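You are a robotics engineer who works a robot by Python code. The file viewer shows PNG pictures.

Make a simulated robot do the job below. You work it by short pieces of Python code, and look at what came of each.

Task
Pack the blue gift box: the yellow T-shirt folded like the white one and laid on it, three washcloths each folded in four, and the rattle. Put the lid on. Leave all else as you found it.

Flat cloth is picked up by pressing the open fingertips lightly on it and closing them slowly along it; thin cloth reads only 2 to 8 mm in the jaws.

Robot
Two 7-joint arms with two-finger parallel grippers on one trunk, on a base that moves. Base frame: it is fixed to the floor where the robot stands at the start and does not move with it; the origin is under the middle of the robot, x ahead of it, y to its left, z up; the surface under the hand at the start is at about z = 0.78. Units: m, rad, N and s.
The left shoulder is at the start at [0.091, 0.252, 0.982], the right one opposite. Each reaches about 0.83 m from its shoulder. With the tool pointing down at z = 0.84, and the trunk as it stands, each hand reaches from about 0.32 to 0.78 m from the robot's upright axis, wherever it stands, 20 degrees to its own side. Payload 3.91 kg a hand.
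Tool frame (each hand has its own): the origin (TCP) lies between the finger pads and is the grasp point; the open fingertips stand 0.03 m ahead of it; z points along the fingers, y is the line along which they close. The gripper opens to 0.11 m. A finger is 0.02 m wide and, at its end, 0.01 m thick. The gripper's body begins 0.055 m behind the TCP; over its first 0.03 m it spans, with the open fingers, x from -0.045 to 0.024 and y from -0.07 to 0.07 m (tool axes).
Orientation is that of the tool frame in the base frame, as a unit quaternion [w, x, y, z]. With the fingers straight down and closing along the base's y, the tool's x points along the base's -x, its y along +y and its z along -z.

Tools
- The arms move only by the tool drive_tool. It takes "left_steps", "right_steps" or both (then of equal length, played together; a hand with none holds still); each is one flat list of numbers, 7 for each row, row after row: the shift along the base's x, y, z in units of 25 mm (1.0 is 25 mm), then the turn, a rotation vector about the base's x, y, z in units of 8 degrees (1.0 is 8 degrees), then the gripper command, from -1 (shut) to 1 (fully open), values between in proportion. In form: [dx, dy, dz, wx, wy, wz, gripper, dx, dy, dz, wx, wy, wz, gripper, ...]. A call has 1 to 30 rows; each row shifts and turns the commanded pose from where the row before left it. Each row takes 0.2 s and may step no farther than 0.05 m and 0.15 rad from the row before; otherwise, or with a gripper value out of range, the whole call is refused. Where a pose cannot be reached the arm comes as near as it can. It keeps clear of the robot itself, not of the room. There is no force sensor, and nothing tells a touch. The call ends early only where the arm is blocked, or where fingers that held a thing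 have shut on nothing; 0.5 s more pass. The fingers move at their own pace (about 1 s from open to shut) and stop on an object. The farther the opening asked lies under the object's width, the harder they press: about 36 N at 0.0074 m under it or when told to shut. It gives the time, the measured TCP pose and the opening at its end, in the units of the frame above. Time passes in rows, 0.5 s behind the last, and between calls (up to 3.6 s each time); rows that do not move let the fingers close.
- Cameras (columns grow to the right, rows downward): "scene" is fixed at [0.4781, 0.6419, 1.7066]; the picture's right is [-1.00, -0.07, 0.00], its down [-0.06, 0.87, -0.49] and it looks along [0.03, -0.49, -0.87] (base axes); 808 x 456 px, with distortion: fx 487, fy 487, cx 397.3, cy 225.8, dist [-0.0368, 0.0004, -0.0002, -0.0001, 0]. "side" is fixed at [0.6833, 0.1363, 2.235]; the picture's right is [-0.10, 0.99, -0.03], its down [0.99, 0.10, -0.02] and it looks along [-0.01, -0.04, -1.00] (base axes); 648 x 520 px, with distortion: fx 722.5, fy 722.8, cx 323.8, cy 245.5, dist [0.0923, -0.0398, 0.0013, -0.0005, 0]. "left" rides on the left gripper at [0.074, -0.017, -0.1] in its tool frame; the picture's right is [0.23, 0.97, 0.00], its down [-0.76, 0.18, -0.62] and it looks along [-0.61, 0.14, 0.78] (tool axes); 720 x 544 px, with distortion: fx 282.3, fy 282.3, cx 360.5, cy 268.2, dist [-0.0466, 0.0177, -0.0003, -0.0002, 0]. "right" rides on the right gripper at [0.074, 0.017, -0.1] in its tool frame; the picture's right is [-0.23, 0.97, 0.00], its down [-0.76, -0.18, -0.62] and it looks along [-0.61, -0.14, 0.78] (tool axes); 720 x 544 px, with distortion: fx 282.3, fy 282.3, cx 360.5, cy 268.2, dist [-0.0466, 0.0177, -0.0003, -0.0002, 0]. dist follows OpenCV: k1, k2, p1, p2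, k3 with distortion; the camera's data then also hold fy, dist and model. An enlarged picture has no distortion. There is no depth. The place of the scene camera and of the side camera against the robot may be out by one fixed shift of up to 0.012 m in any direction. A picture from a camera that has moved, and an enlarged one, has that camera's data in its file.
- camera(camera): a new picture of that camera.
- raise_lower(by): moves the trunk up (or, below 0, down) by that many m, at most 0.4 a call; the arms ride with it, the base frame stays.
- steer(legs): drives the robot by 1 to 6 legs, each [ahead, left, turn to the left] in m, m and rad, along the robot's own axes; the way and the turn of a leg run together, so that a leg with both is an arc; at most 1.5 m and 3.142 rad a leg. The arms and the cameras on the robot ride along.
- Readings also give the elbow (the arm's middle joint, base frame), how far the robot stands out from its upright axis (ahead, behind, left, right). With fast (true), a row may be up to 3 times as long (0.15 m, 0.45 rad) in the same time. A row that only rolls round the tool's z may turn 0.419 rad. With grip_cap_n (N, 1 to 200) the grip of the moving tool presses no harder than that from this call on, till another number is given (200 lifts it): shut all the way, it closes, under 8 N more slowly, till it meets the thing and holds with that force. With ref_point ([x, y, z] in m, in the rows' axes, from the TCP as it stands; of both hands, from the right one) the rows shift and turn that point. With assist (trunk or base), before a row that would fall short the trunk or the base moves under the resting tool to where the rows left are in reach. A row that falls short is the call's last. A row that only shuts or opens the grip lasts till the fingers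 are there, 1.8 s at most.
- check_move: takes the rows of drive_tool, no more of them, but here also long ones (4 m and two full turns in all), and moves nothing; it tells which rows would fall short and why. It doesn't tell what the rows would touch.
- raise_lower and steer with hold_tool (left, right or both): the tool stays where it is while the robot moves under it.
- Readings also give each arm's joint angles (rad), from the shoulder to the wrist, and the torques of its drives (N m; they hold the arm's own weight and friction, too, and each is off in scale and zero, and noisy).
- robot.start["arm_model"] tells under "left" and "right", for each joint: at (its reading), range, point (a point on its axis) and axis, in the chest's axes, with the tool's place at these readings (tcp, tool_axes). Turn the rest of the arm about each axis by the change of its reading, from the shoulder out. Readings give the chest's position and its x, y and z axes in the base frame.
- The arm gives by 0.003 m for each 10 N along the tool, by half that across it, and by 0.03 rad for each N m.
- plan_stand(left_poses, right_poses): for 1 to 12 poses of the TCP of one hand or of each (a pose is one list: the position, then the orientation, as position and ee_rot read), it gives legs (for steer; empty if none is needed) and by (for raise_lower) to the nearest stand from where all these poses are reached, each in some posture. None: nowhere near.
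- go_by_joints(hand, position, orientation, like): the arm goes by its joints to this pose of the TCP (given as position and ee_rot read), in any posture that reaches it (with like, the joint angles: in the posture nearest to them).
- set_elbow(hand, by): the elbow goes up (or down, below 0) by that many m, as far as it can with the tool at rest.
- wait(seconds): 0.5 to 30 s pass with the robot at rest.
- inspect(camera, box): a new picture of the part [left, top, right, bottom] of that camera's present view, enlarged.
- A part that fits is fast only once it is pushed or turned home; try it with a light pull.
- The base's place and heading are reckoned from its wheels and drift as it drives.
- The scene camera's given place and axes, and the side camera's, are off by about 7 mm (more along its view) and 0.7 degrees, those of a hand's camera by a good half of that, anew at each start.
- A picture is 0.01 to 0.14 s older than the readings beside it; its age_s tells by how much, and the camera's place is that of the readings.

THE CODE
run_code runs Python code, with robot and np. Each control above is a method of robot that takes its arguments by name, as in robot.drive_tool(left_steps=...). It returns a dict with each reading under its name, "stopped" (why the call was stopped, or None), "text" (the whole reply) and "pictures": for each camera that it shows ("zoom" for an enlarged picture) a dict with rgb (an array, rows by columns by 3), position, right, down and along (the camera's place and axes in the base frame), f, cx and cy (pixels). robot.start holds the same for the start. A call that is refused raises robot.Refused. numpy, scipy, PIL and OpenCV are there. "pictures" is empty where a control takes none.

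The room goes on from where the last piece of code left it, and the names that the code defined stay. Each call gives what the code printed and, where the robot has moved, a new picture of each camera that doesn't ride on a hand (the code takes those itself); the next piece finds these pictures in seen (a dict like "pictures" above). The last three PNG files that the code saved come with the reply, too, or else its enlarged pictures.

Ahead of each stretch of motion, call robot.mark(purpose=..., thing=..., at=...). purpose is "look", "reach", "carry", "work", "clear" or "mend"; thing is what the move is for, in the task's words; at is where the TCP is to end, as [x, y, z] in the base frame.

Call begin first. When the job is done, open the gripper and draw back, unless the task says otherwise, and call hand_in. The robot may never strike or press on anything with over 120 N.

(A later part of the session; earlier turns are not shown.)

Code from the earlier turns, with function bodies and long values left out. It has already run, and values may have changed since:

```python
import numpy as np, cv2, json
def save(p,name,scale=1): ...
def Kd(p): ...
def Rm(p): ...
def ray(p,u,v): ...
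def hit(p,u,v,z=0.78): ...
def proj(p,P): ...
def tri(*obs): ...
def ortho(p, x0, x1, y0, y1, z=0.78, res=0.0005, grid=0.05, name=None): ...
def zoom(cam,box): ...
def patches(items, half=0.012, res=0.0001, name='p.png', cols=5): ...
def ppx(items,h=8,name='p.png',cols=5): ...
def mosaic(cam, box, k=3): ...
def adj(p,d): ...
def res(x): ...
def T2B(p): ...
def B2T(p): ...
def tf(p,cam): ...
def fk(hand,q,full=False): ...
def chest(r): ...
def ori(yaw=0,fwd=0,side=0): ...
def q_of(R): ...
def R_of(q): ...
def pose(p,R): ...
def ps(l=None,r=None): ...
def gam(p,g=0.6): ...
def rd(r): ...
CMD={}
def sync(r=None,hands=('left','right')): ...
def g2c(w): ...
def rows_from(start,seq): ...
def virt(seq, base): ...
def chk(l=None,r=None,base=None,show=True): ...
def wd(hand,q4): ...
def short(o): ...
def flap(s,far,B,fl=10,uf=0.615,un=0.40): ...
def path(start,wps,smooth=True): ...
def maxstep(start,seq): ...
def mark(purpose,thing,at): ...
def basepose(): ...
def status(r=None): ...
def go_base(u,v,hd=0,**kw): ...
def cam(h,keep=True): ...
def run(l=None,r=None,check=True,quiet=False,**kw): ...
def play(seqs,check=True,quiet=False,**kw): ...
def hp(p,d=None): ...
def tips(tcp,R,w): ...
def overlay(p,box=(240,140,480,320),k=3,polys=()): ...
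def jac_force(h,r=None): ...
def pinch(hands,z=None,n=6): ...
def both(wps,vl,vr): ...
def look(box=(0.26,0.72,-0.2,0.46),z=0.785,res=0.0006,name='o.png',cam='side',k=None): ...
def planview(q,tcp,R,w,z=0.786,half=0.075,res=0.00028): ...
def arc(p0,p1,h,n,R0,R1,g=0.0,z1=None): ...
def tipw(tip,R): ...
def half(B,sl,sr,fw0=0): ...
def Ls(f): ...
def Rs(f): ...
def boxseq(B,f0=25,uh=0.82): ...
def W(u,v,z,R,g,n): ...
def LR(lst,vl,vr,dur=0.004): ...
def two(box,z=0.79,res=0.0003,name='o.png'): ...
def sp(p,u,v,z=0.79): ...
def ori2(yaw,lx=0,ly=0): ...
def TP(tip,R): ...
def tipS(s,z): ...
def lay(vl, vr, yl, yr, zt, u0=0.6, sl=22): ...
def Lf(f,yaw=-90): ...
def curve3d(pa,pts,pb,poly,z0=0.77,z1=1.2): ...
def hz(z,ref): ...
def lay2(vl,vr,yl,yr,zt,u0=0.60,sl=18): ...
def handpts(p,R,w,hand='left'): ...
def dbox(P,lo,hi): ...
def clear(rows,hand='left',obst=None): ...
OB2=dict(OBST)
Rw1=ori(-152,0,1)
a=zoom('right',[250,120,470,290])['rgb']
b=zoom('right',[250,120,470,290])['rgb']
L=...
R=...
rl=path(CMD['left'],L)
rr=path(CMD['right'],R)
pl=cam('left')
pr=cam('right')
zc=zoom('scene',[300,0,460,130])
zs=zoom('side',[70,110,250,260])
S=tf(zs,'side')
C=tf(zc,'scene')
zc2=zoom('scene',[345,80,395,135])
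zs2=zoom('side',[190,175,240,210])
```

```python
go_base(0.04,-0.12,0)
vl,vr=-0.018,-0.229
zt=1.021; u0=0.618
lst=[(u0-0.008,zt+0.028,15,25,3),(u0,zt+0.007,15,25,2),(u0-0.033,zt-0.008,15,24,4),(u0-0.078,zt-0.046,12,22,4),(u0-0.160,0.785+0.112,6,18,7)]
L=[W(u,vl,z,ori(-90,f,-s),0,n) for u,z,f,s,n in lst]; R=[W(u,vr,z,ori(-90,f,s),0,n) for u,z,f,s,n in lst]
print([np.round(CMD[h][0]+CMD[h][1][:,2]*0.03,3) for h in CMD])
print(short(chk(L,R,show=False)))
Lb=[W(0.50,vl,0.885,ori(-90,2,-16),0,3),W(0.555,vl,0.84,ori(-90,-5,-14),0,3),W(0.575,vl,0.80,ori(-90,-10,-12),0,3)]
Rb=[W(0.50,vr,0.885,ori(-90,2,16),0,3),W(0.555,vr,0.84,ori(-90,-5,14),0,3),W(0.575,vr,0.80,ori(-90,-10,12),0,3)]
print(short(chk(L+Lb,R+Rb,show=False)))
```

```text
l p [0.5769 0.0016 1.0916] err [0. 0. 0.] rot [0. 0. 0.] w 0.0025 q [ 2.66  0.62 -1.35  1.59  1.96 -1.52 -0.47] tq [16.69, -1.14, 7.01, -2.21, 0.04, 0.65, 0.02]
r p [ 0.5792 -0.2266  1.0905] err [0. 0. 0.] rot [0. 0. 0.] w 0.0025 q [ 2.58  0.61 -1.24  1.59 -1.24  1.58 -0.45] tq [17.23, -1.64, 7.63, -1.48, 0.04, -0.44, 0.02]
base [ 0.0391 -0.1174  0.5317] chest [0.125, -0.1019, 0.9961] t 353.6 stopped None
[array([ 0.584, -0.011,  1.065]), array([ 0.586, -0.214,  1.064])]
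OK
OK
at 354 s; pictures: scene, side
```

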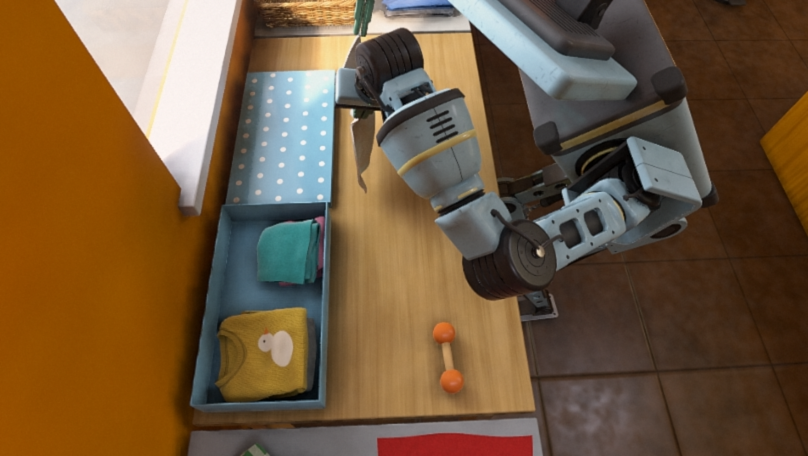

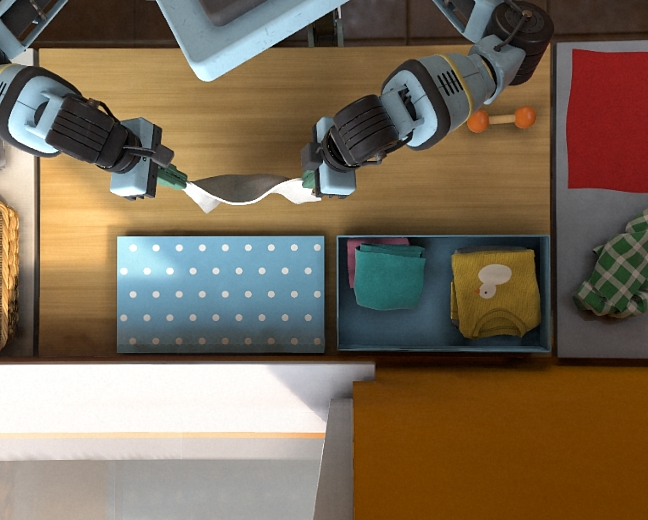

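```python
mark('work','white washcloth',[0.575,-0.12,0.83])
run(L,R)
pl=cam('left'); pr=cam('right'); save(np.hstack([pl['rgb'],pr['rgb']]),'b.png')
two((0.42,0.68,-0.28,0.04),0.785,0.00045,'a.png')
```

```text
l p [ 0.4545 -0.0087  0.9252] err [-0.4  0.1 -0.2] rot [0.3 0.  0.1] w 0.0025 q [ 2.49  0.76 -1.46  2.21  1.84 -1.37 -0.1 ] tq [14.24, -1.65, 6.92, -2.39, 0.08, 0.38, 0.0]
r p [ 0.455  -0.2384  0.9251] err [ 0.1 -0.1 -0.3] rot [ 0.2 -0.1 -0.1] w 0.0025 q [ 2.37  0.83 -1.33  2.24 -1.33  1.45 -0.11] tq [14.0, -1.74, 7.81, -2.13, 0.19, -0.33, 0.03]
base [ 0.0392 -0.1172  0.5317] chest [0.1249, -0.102, 0.9967] t 358.3 stopped None
at 358 s; pictures: scene, side, b.png, a.png
```

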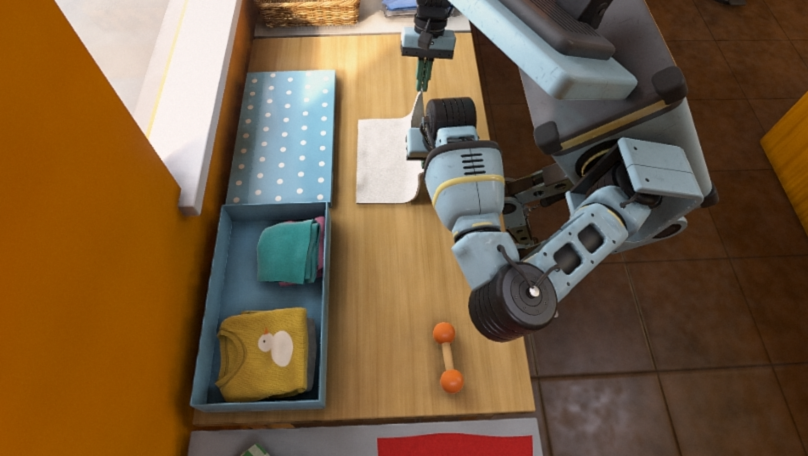

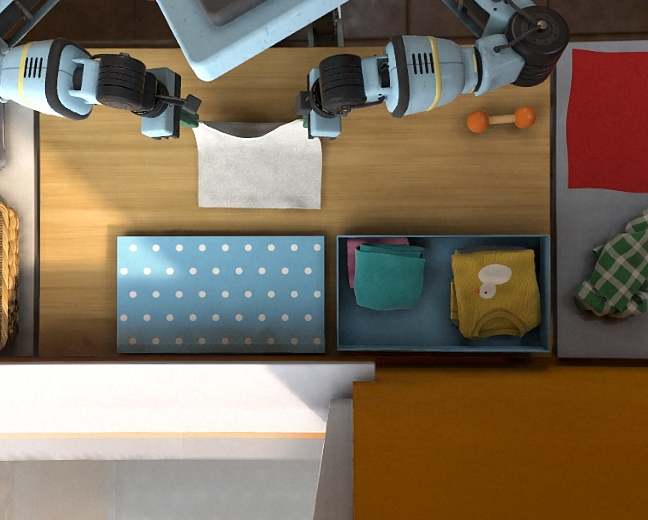

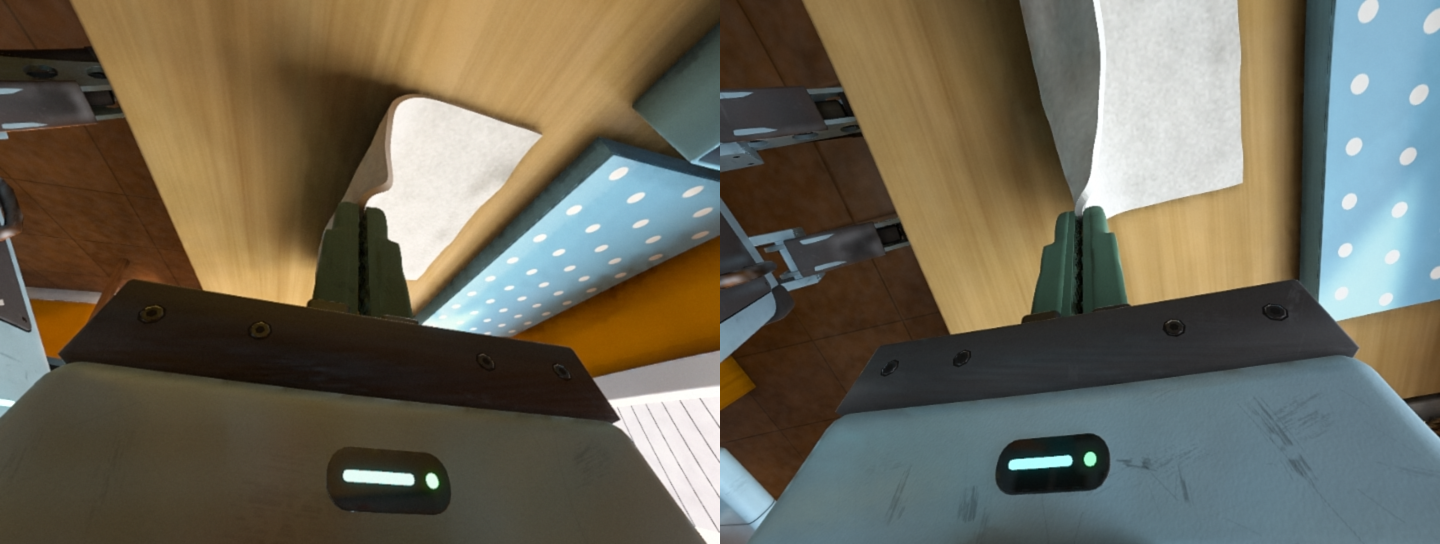

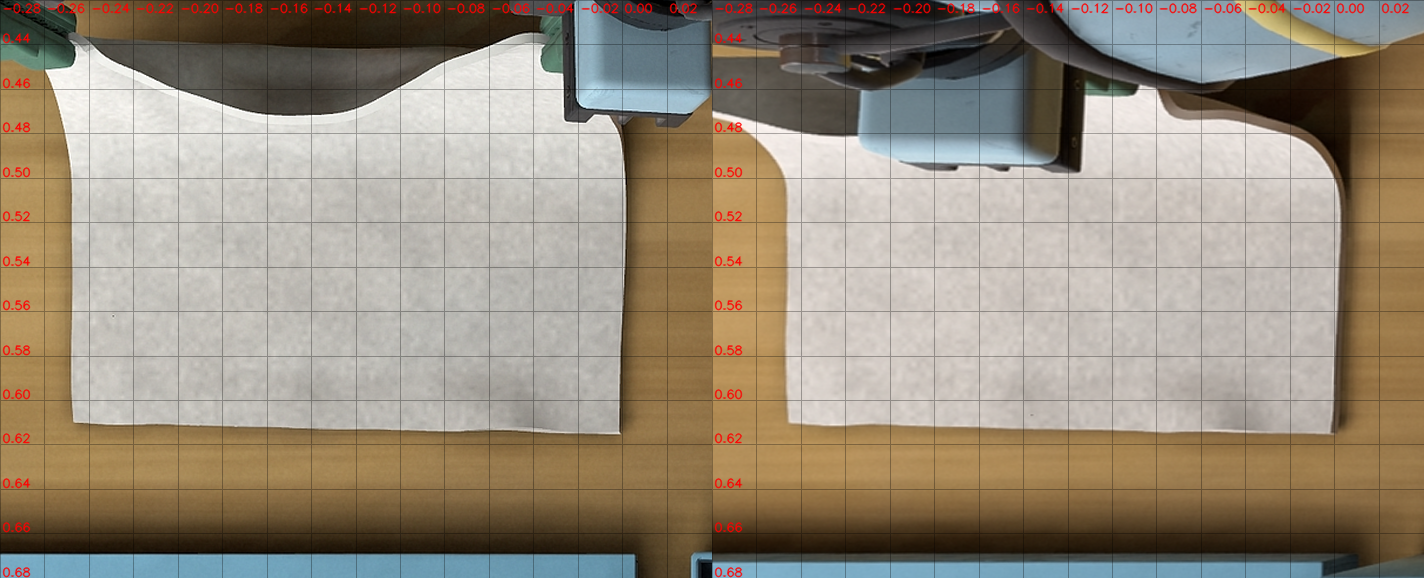

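```python
vl,vr=-0.0155,-0.232
lst=[(0.492,0.895,3,18,3),(0.540,0.876,-2,17,3),(0.580,0.836,-8,16,3),(0.598,0.801,-12,15,4)]
L=[W(u+0.002*(i>1),vl,z,ori(-90,f,-s),0,n) for i,(u,z,f,s,n) in enumerate(lst)]; R=[W(u-0.002*(i>1),vr,z,ori(-90,f,s),0,n) for i,(u,z,f,s,n) in enumerate(lst)]
print(clear(path(CMD['left'],L)))
run(L,R)
pl=cam('left'); pr=cam('right'); save(np.hstack([pl['rgb'],pr['rgb']]),'b.png')
two((0.42,0.68,-0.28,0.04),0.788,0.00045,'a.png')
```

```text
{'near': (np.float64(0.017), 12), 'far': (np.float64(0.199), 12), 'right': (np.float64(0.014), 12), 'left': (np.float64(0.313), 12), 'sill': (np.float64(0.198), 12), 'wall': (np.float64(0.22), 12)}
l p [ 0.606  -0.008   0.8297] err [-0.2 -0.2  0.4] rot [ 0.1  0.  -0.2] w 0.0025 q [ 2.25  0.48 -1.57  1.4   1.93 -1.52 -0.66] tq [19.49, -0.7, 7.9, -0.21, 0.52, 0.06, 0.07]
r p [ 0.602  -0.2392  0.8291] err [-0.2  0.5 -0.2] rot [ 0.1 -0.1 -0. ] w 0.0025 q [ 2.18  0.56 -1.46  1.47 -1.28  1.58 -0.64] tq [19.87, 0.01, 9.19, 0.91, 0.62, -0.22, 0.1]
base [ 0.0392 -0.1171  0.5317] chest [0.1246, -0.1019, 0.997] t 361.5 stopped None
at 361 s; pictures: scene, side, b.png, a.png
```

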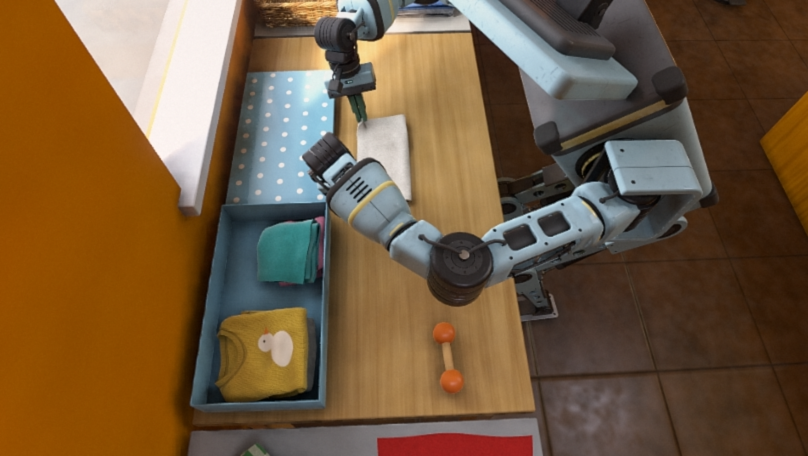

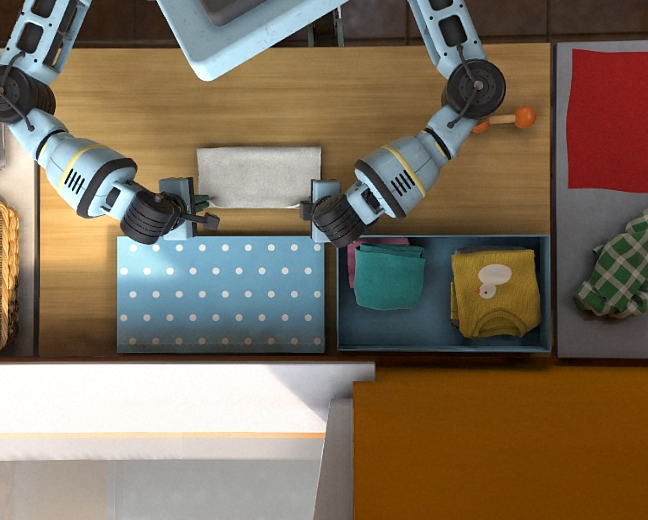

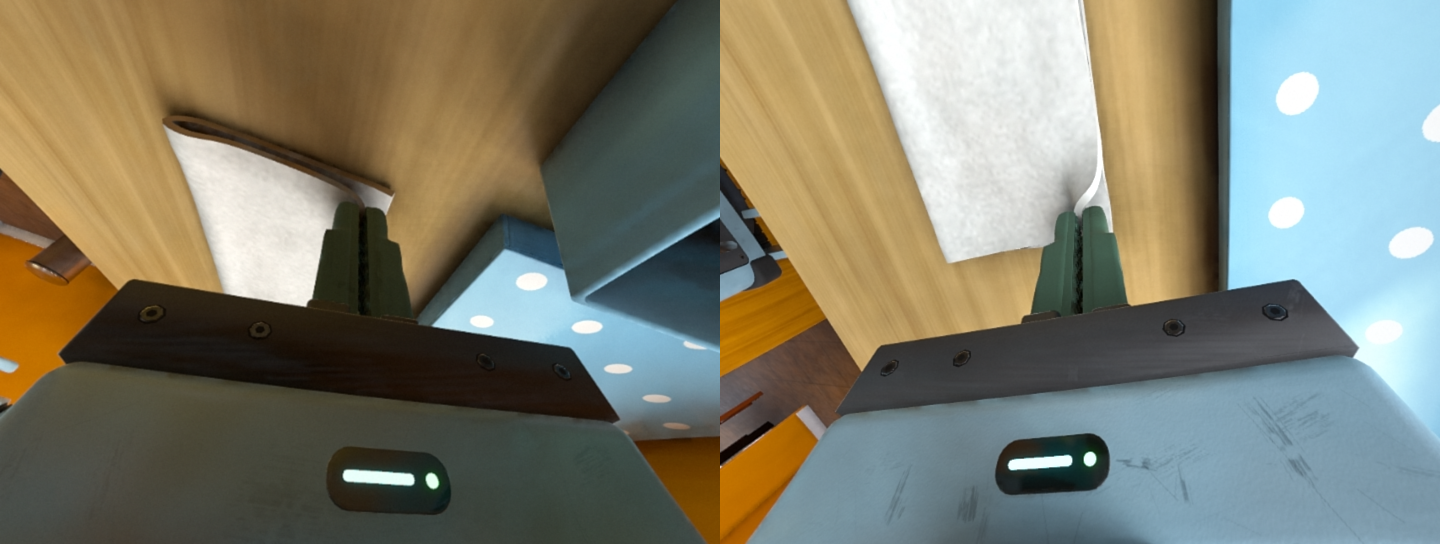

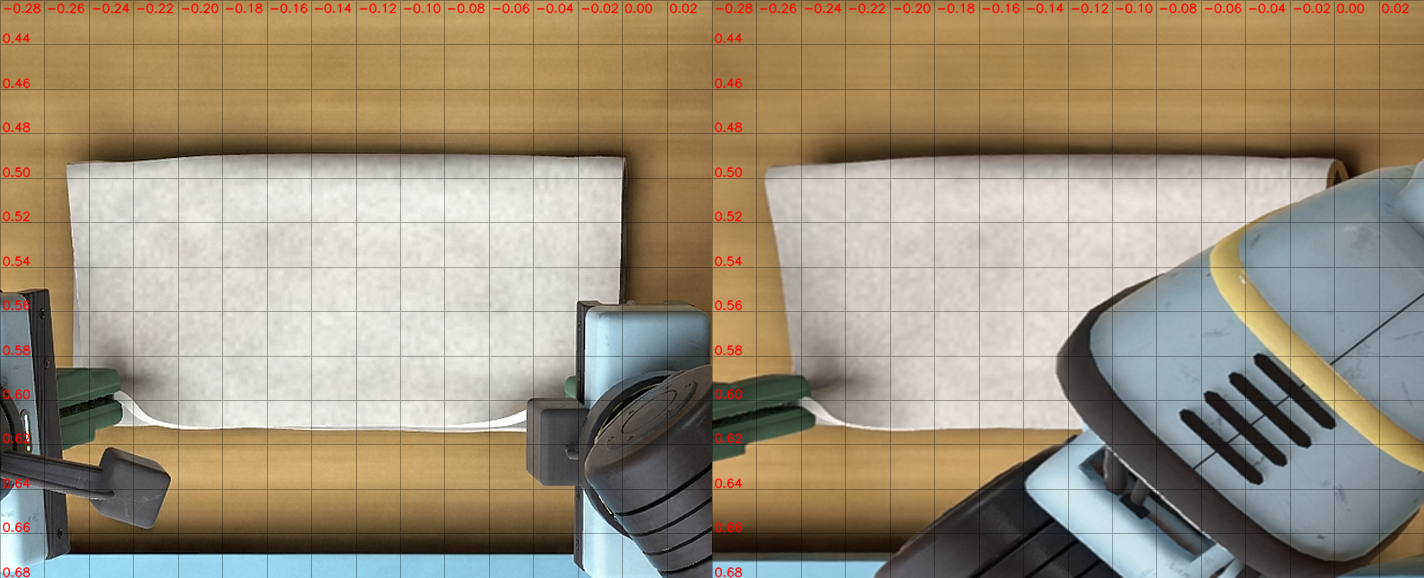

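```python
mark('clear','white washcloth',[0.546,-0.1245,0.86])
Rm_=ori(0,0,0)
L=[W(0.602,vl+0.001,0.801,ori(-90,-11,-15),0.014,2),W(0.607,vl+0.008,0.808,ori(-90,-9,-15),0.022,2),W(0.606,vl+0.014,0.842,ori(-85,-5,-13),0.03,3),W(0.57,-0.06,0.865,ori(-42,0,-6),0.045,6),W(0.546,-0.1245,0.83,Rm_,0.052,6)]
R=[W(0.598,vr-0.001,0.801,ori(-90,-11,15),0.014,2),W(0.603,vr-0.008,0.808,ori(-90,-9,15),0.022,2),W(0.602,vr-0.016,0.842,ori(-90,-5,14),0.03,3),W(0.60,-0.36,0.885,ori(-115,5,10),0.03,6),W(0.61,-0.43,0.89,ori(-140,12,5),0.03,6)]
print(clear(path(CMD['left'],L)))
run(L,R)
pl=cam('left'); pr=cam('right'); save(np.hstack([pl['rgb'],pr['rgb']]),'b.png')
two((0.42,0.68,-0.28,0.04),0.788,0.00045,'a.png')
save(ortho(hp(pl),0.46,0.64,-0.27,0.02,z=0.788,res=0.0004,grid=0.02),'c.png')
```

```text
{'near': (np.float64(0.017), 0), 'far': (np.float64(0.199), 3), 'right': (np.float64(0.015), 0), 'left': (np.float64(0.308), 3), 'sill': (np.float64(0.197), 2), 'wall': (np.float64(0.219), 2)}
l p [ 0.5453 -0.1244  0.8594] err [-0.7  0.1 -0.6] rot [ 0.   0.1 -0. ] w 0.0529 q [ 2.53  0.16 -1.78  1.56  1.9  -1.43  1.33] tq [18.02, 1.94, 7.47, -2.12, -0.01, 0.22, 0.07]
r p [ 0.6041 -0.4317  0.9197] err [0.3 0.9 0.5] rot [ 0.3 -0.2  0.1] w 0.0297 q [ 2.43  1.02 -1.5   1.75 -1.49  1.58  0.05] tq [15.74, -2.0, 8.79, -0.26, 0.0, -0.23, -0.01]
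base [ 0.0392 -0.1172  0.5317] chest [0.1248, -0.1017, 0.9961] t 365.9 stopped None
at 366 s; pictures: scene, side, b.png, a.png, c.png
```

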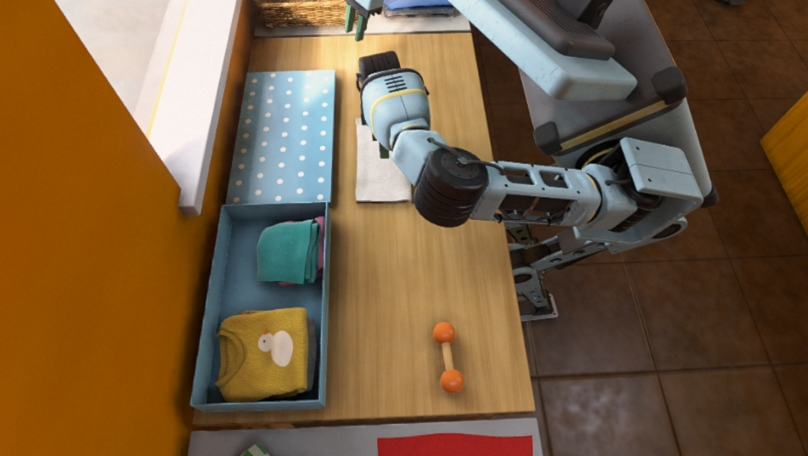

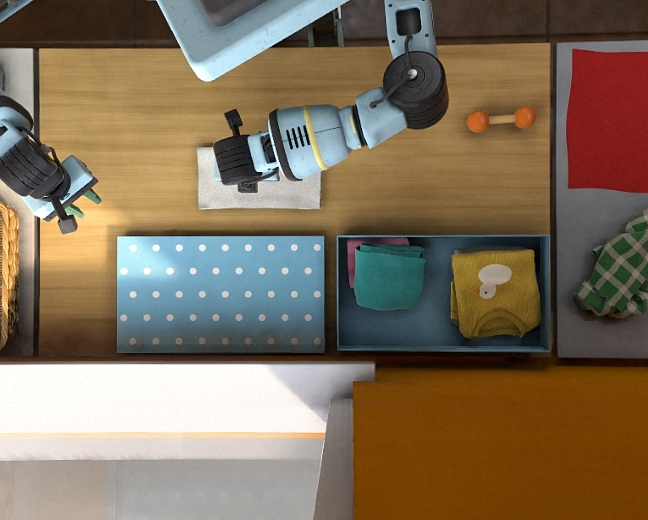

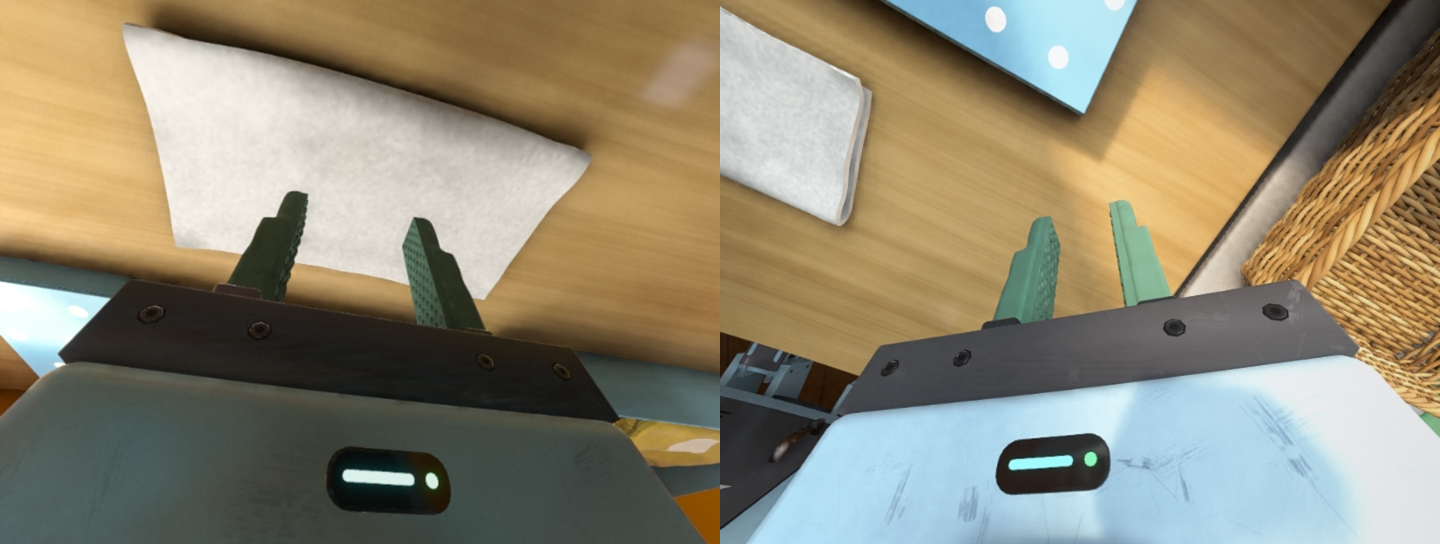

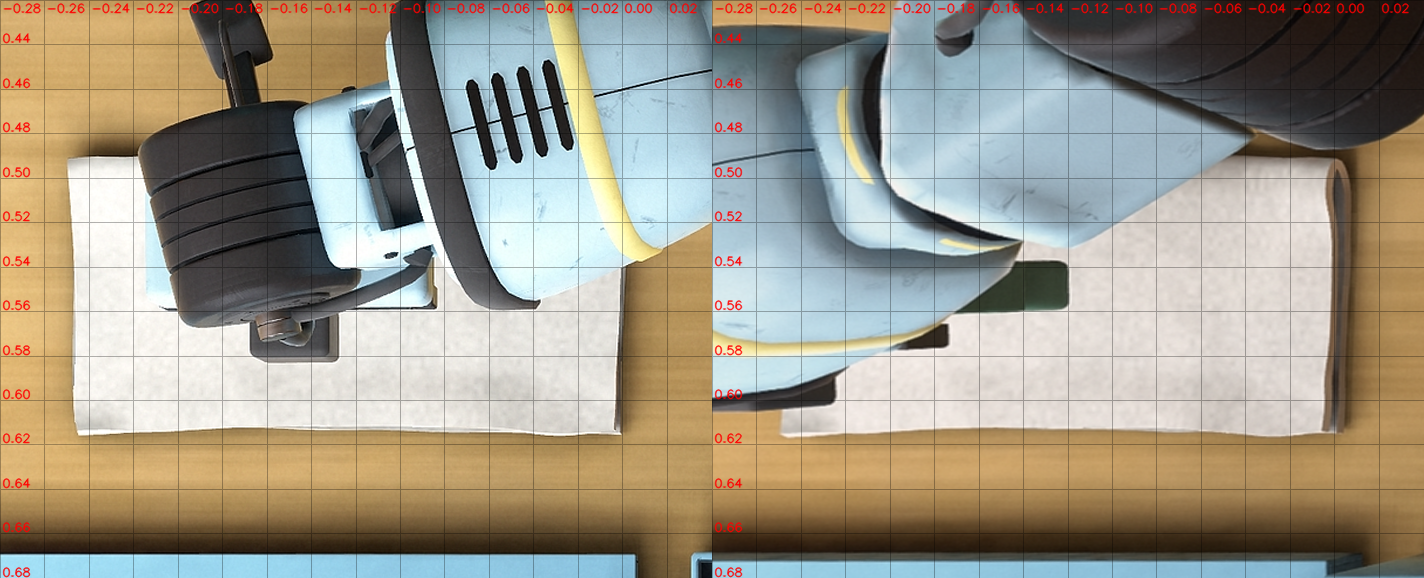

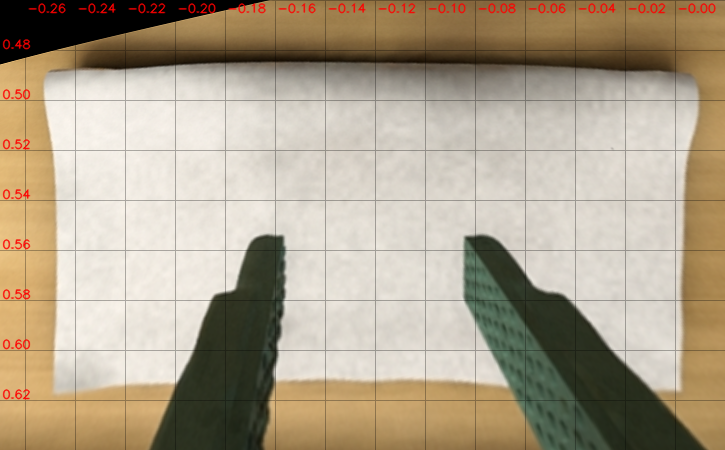

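```python
mark('reach','white washcloth',[0.545,-0.122,0.816])
run([W(0.545,-0.122,0.802,Rm_,0.052,2),W(0.545,-0.122,0.7845,Rm_,0.052,3)])
pinch(['left'],n=8)
pl=cam('left'); pr=cam('right'); save(np.hstack([pl['rgb'],pr['rgb']]),'b.png')
two((0.42,0.68,-0.28,0.04),0.788,0.00045,'a.png')
```

```text
l p [ 0.5446 -0.1223  0.818 ] err [-0.4 -0.3  3.5] rot [-0.2 -0.2 -0.2] w 0.0521 q [ 2.49  0.17 -1.84  1.59  1.84 -1.35  1.35] tq [14.81, 0.97, 4.42, -0.9, 0.11, 0.0, 0.09]
r p [ 0.6037 -0.4318  0.9196] err [-0.1  0.8  0.4] rot [ 0.3 -0.2  0.1] w 0.0297 q [ 2.43  1.02 -1.5   1.75 -1.49  1.59  0.05] tq [15.26, -1.91, 8.71, -0.34, 0.08, -0.23, 0.0]
base [ 0.0392 -0.1172  0.5317] chest [0.1249, -0.102, 0.9945] t 367.5 stopped None
l p [ 0.5445 -0.1221  0.8187] err [-0.5 -0.1  4.2] rot [-0.  -0.1  0.2] w 0.0087 q [ 2.49  0.16 -1.83  1.59  1.84 -1.36  1.35] tq [15.01, 0.17, 5.13, -0.82, 0.08, 0.52, 0.13]
r p [ 0.6037 -0.4317  0.9198] err [-0.1  0.9  0.6] rot [ 0.3 -0.2  0.1] w 0.0297 q [ 2.43  1.02 -1.5   1.75 -1.49  1.59  0.05] tq [15.42, -2.54, 9.08, -0.86, 0.07, -0.32, 0.0]
base [ 0.0392 -0.1172  0.5317] chest [0.1248, -0.1019, 0.9945] t 371.5 stopped None
at 372 s; pictures: scene, side, b.png, a.png
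```

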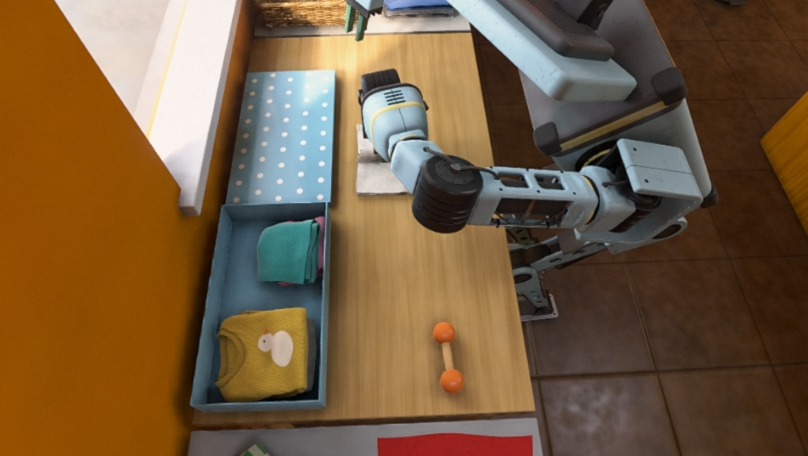

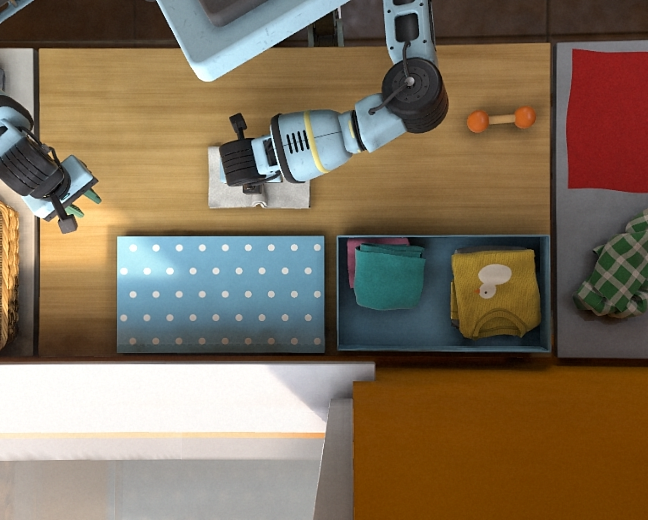

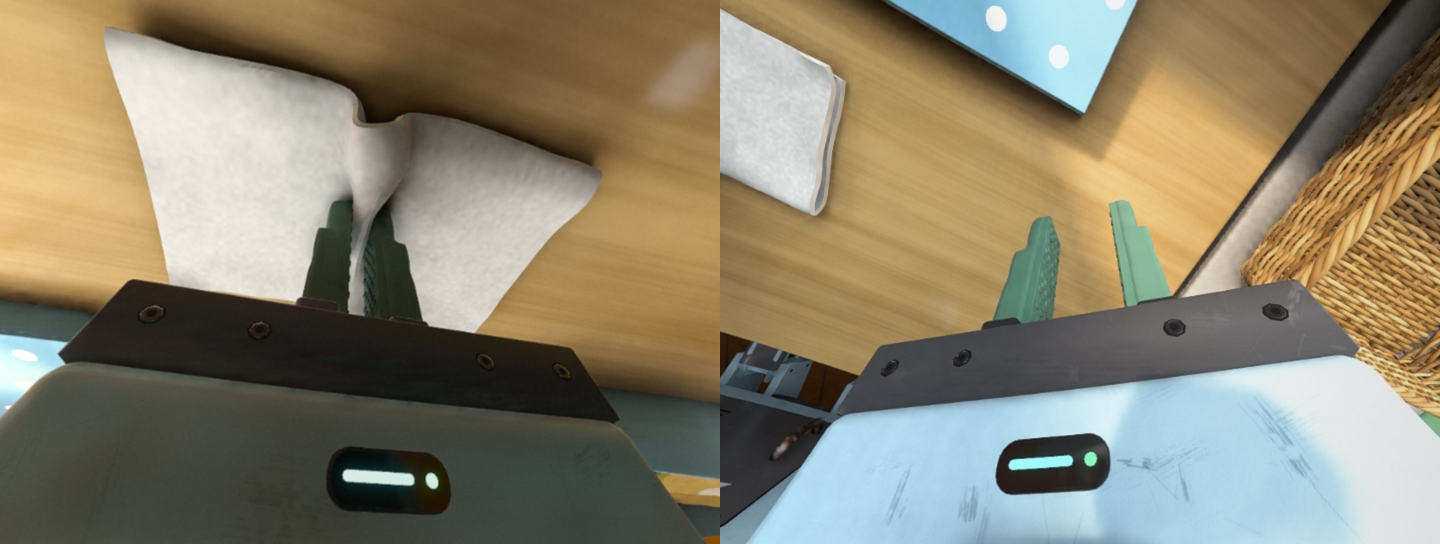

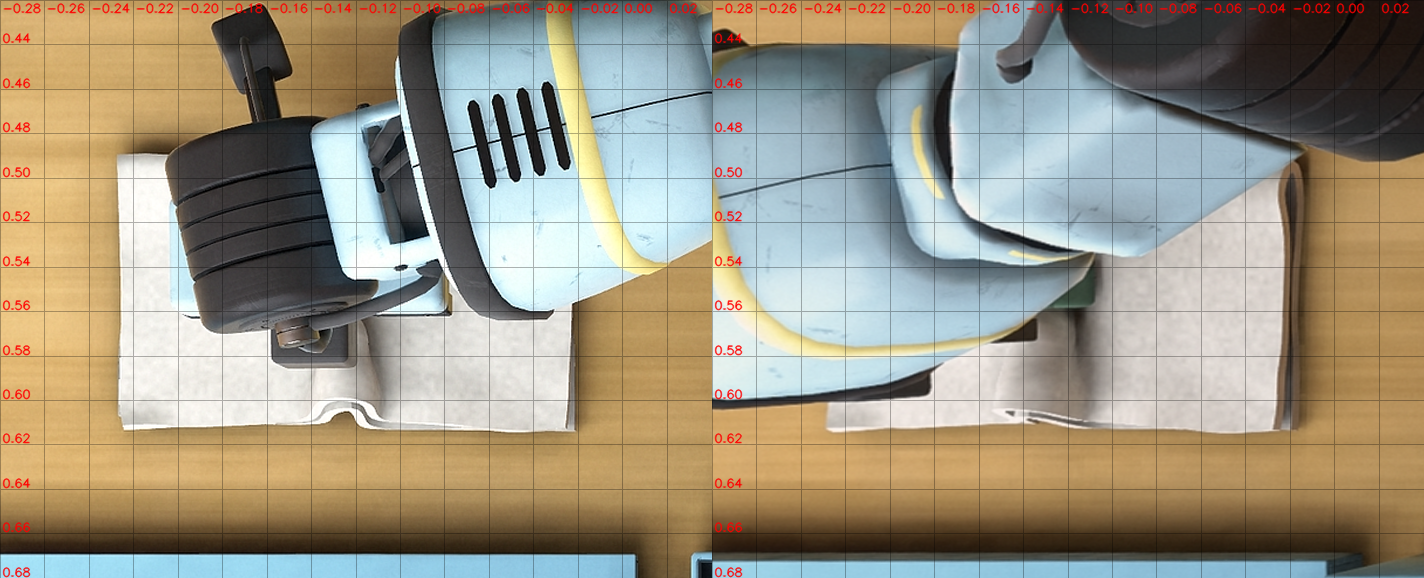

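```python
mark('carry','white washcloth',[0.755,0.13,0.87])
L=[W(0.545,-0.122,0.815,Rm_,0,2),W(0.546,-0.12,0.885,ori(-3,2,0),0,3),W(0.575,-0.085,0.955,ori(-28,8,0),0,4),W(0.68,0.03,0.98,ori(-62,18,0),0,5),W(0.775,0.115,0.972,ori(-88,25,0),0,4),W(0.81,0.13,0.955,ori(-90,28,0),0,3)]
print(clear(path(CMD['left'],L)))
run(L)
pl=cam('left'); save(pl['rgb'],'b.png')
zc=zoom('scene',[200,170,340,310]); save(gam(zc,0.7),'c.png')
zs=zoom('side',[330,240,460,370]); save(gam(zs,0.8),'a.png')
```

```text
{'near': (np.float64(0.121), 0), 'far': (np.float64(0.131), 20), 'right': (np.float64(0.12), 0), 'left': (np.float64(0.271), 20), 'sill': (np.float64(0.078), 20), 'wall': (np.float64(0.086), 20)}
l p [0.7954 0.1292 0.9813] err [-0.6 -0.8 -0.2] rot [ 0.1  0.2 -0. ] w 0.0084 q [ 2.53  0.41 -1.68  0.9   1.56 -1.34 -1.08] tq [21.89, -1.74, 5.8, -0.81, -0.34, 0.64, -0.01]
r p [ 0.6042 -0.4317  0.9195] err [0.4 0.9 0.3] rot [ 0.3 -0.2  0.1] w 0.0297 q [ 2.43  1.02 -1.5   1.75 -1.49  1.59  0.05] tq [15.4, -2.46, 8.6, -0.36, 0.1, -0.27, 0.03]
base [ 0.0392 -0.1172  0.5317] chest [0.125, -0.1019, 0.9958] t 376.8 stopped None
at 378 s; pictures: scene, side, b.png, c.png, a.png
```

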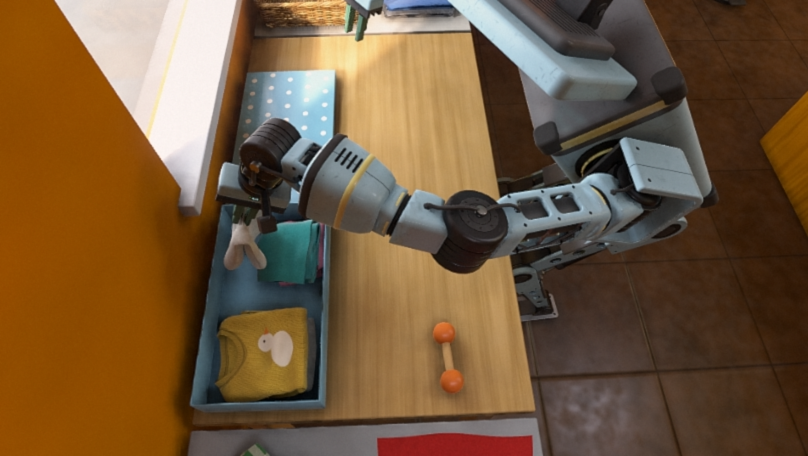

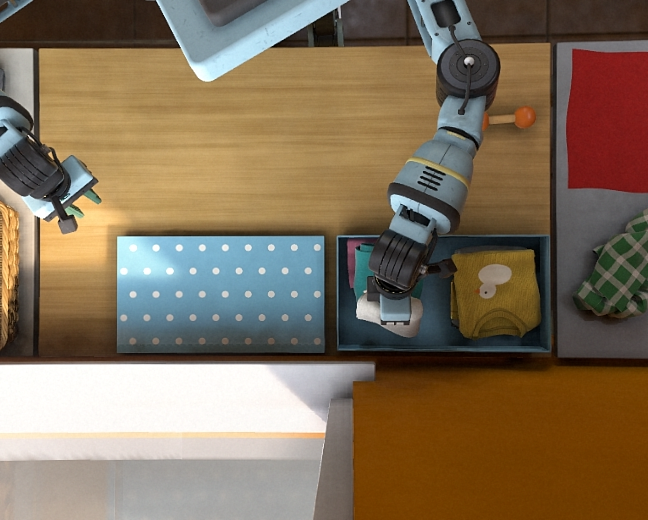

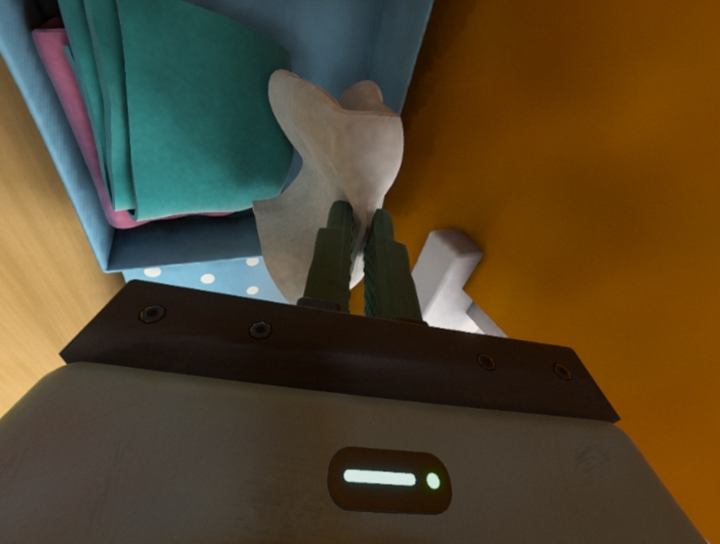

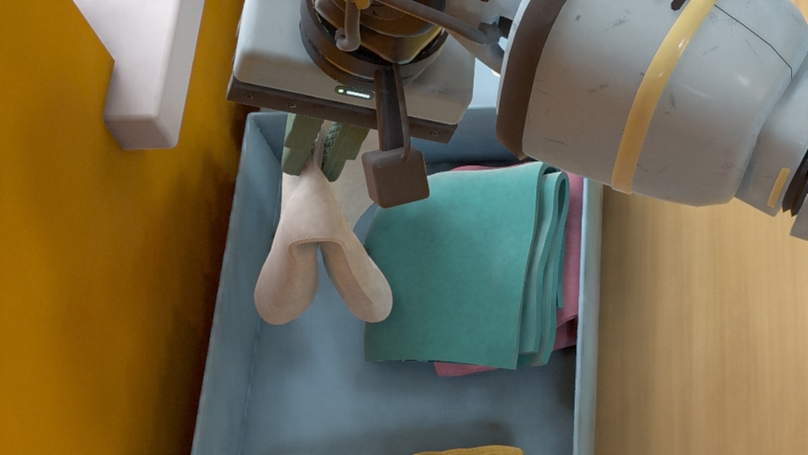

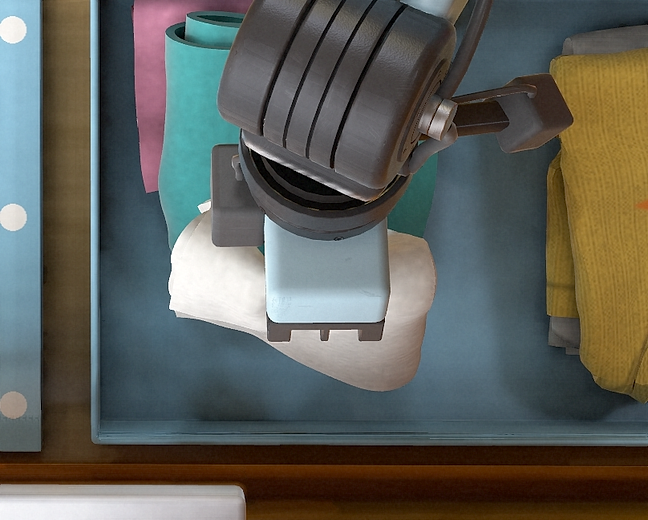

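```python
S=tf(zs,'side'); C=tf(zc,'scene'); HL=hp(pl)
print('near tube end',tri((C,378,321),(HL,280,70)))
print('far tube end',tri((C,278,323),(HL,365,81)))
print('near loose corner',tri((S,199,207),(HL,253,202)))
print('spine tube side',tri((C,305,243),(HL,365,113)))
print('far loose', [np.round(hit(S,177,315,z=z),3) for z in (0.85,0.9,0.97)])
```

```text
near tube end (array([0.7961, 0.1787, 0.8379]), [0.0011879843466029575, 0.0011879843466028055])
far tube end (array([0.8501, 0.1855, 0.8569]), [0.002026764645078514, 0.002026764645078383])
near loose corner (array([0.7783, 0.084 , 0.8444]), [0.0005666389894998618, 0.0005666389894996448])
spine tube side (array([0.8092, 0.1789, 0.9399]), [0.0007476651444665092, 0.0007476651444664149])
far loose [array([0.829, 0.073, 0.85 ]), array([0.824, 0.073, 0.9  ]), array([0.818, 0.072, 0.97 ])]
at 378 s; pictures: none, as the robot has not moved
```

```python
L=[W(0.824,0.131,0.937,ori(-90,35,0),0,2),W(0.856,0.133,0.927,ori(-90,48,0),0,3),W(0.872,0.134,0.912,ori(-90,54,0),0,2),W(0.869,0.134,0.895,ori(-90,54,0),0,2),W(0.843,0.133,0.878,ori(-90,47,0),0,3),W(0.808,0.132,0.863,ori(-90,38,0),0,3),W(0.776,0.131,0.850,ori(-90,28,0),0,3),W(0.758,0.130,0.842,ori(-90,22,0),0,2)]
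rows=path(CMD['left'],L); print(clear(rows,obst=OB2))
run(L)
pl=cam('left'); save(pl['rgb'],'b.png')
zc=zoom('scene',[200,190,330,310]); save(gam(zc,0.7),'c.png')
zs=zoom('side',[330,230,460,360]); save(gam(zs,0.8),'a.png')
```

```text
{'near': (np.float64(0.044), 16), 'far': (np.float64(0.045), 9), 'right': (np.float64(0.063), 11), 'left': (np.float64(0.206), 9), 'sill': (np.float64(0.025), 6), 'wall': (np.float64(0.04), 6), 'shirts': (np.float64(0.101), 11)}
l p [0.7464 0.1285 0.8706] err [-0.3 -1.5  0.8] rot [ 0.2  0.1 -0. ] w 0.0081 q [ 2.44  0.57 -1.76  1.26  1.52 -1.27 -0.87] tq [19.46, -1.85, 6.98, -1.13, 0.21, -0.08, 0.04]
r p [ 0.6041 -0.4317  0.9195] err [0.3 0.9 0.3] rot [ 0.3 -0.2  0.1] w 0.0297 q [ 2.43  1.02 -1.5   1.75 -1.49  1.59  0.05] tq [15.83, -2.49, 9.29, -0.42, 0.06, -0.25, 0.03]
base [ 0.0392 -0.1172  0.5317] chest [0.1253, -0.1017, 0.9949] t 382.2 stopped None
at 383 s; pictures: scene, side, b.png, c.png, a.png
```

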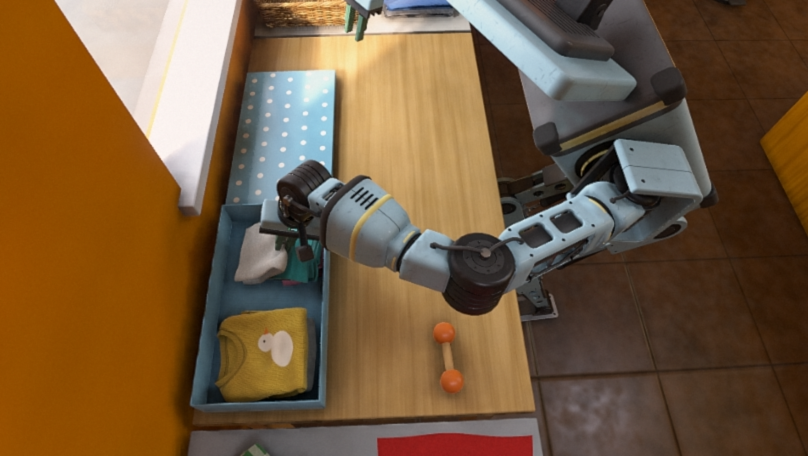

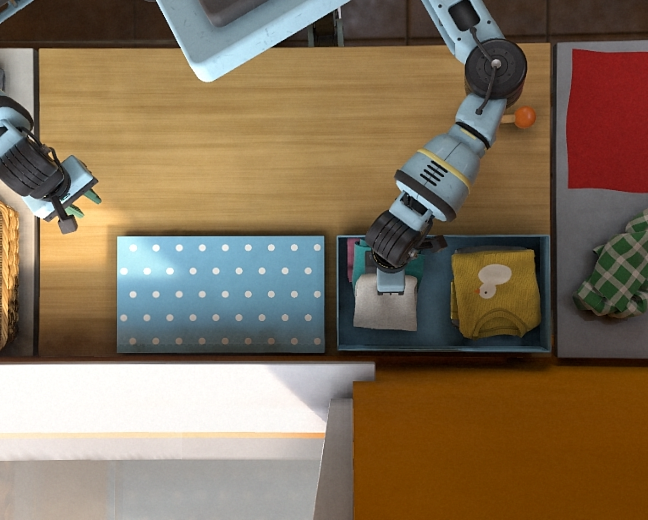

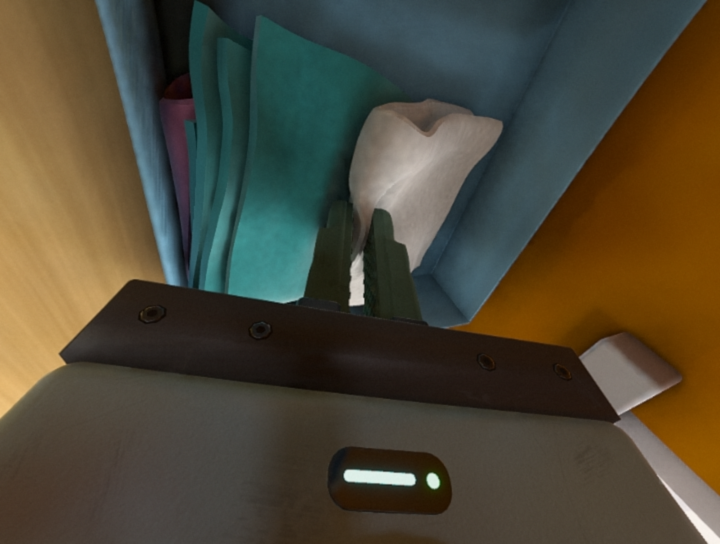

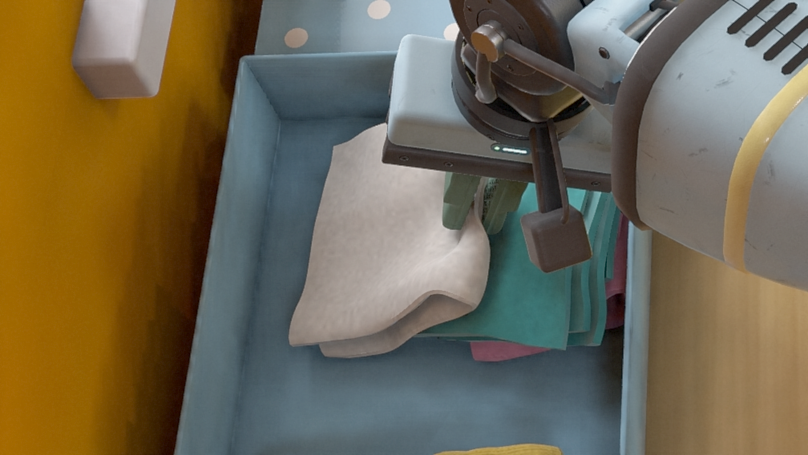

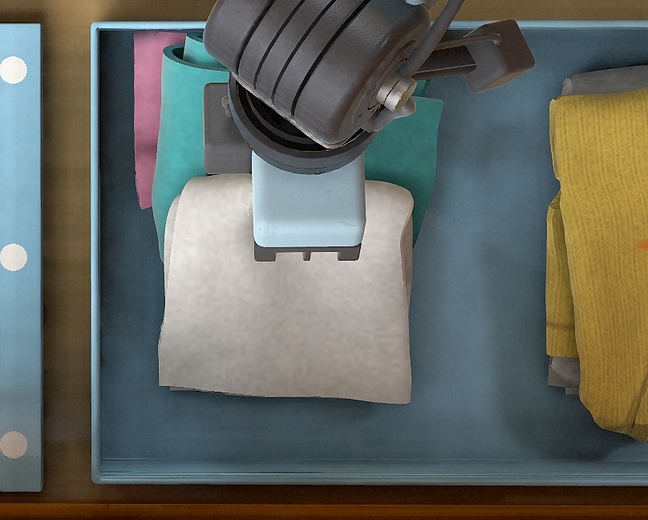

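```python
mark('clear','white washcloth',[0.70,0.2,0.95])
Rr=ori(-86,0,-20)
L=[W(0.754,0.130,0.845,ori(-90,20,0),0.018,2),W(0.745,0.130,0.851,ori(-90,16,0),0.028,2),W(0.733,0.134,0.875,ori(-90,14,-2),0.03,2),W(0.68,0.19,0.915,ori(-90,12,-8),0.035,3),W(0.53,0.31,0.905,ori(-88,5,-16),0.045,5),W(0.447,0.365,0.86,Rr,0.045,4)]
rows=path(CMD['left'],L); print(clear(rows,obst=OB2))
print(short(chk(L+[W(0.442,0.35,0.79,Rr,0.045,4),W(0.6,0.28,0.9,ori(-40,12,-12),0,4),W(0.80,0.223,0.88,ori(0,20,0),0,4),W(0.814,0.223,0.79,ori(0,20,0),0,4)],None,show=False)))
```

```text
{'near': (np.float64(0.04), 3), 'far': (np.float64(0.114), 1), 'right': (np.float64(0.07), 0), 'left': (np.float64(0.16), 13), 'sill': (np.float64(0.105), 0), 'wall': (np.float64(0.127), 0), 'shirts': (np.float64(0.095), 9)}
OK
at 384 s; pictures: scene, side
```

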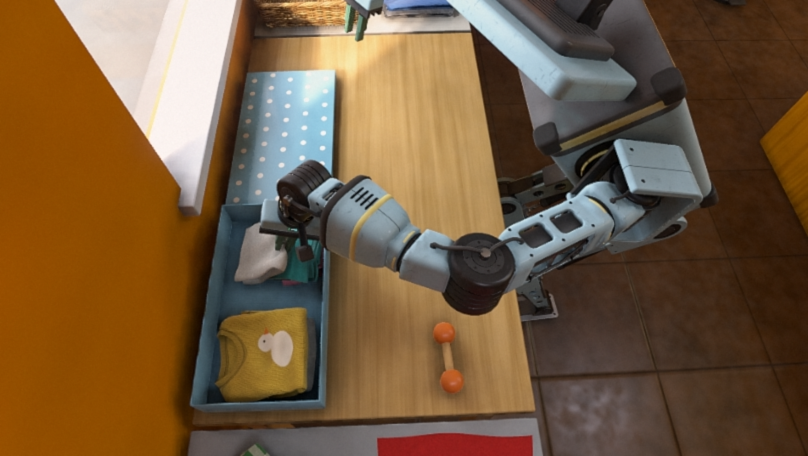

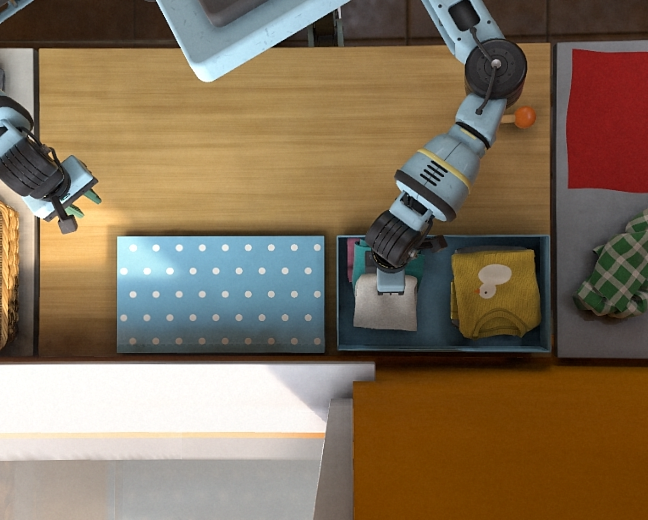

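```python
run(L[:3],quiet=True)
mark('reach','rattle',[0.442,0.364,0.818])
run(L[3:])
pl=cam('left'); save(pl['rgb'],'b.png')
zc=zoom('scene',[215,200,335,305]); save(gam(zc,0.7),'c.png')
zs=zoom('side',[330,230,460,360]); save(gam(zs,0.8),'a.png')
```

```text
l p [0.4466 0.3744 0.8879] err [-0.4 -0.9 -0.3] rot [0.1 0.2 0. ] w 0.0451 q [ 2.46  1.58 -1.57  1.79  1.97 -1.73 -1.22] tq [8.01, -3.69, 7.73, 0.06, 0.34, 0.11, 0.13]
r p [ 0.6042 -0.4317  0.9195] err [0.4 0.9 0.3] rot [ 0.3 -0.2  0.1] w 0.0297 q [ 2.43  1.02 -1.5   1.75 -1.49  1.58  0.05] tq [15.72, -2.68, 8.88, -0.07, 0.07, -0.32, 0.09]
base [ 0.0392 -0.1172  0.5317] chest [0.125, -0.1018, 0.9964] t 392.4 stopped None
at 393 s; pictures: scene, side, b.png, c.png, a.png
```

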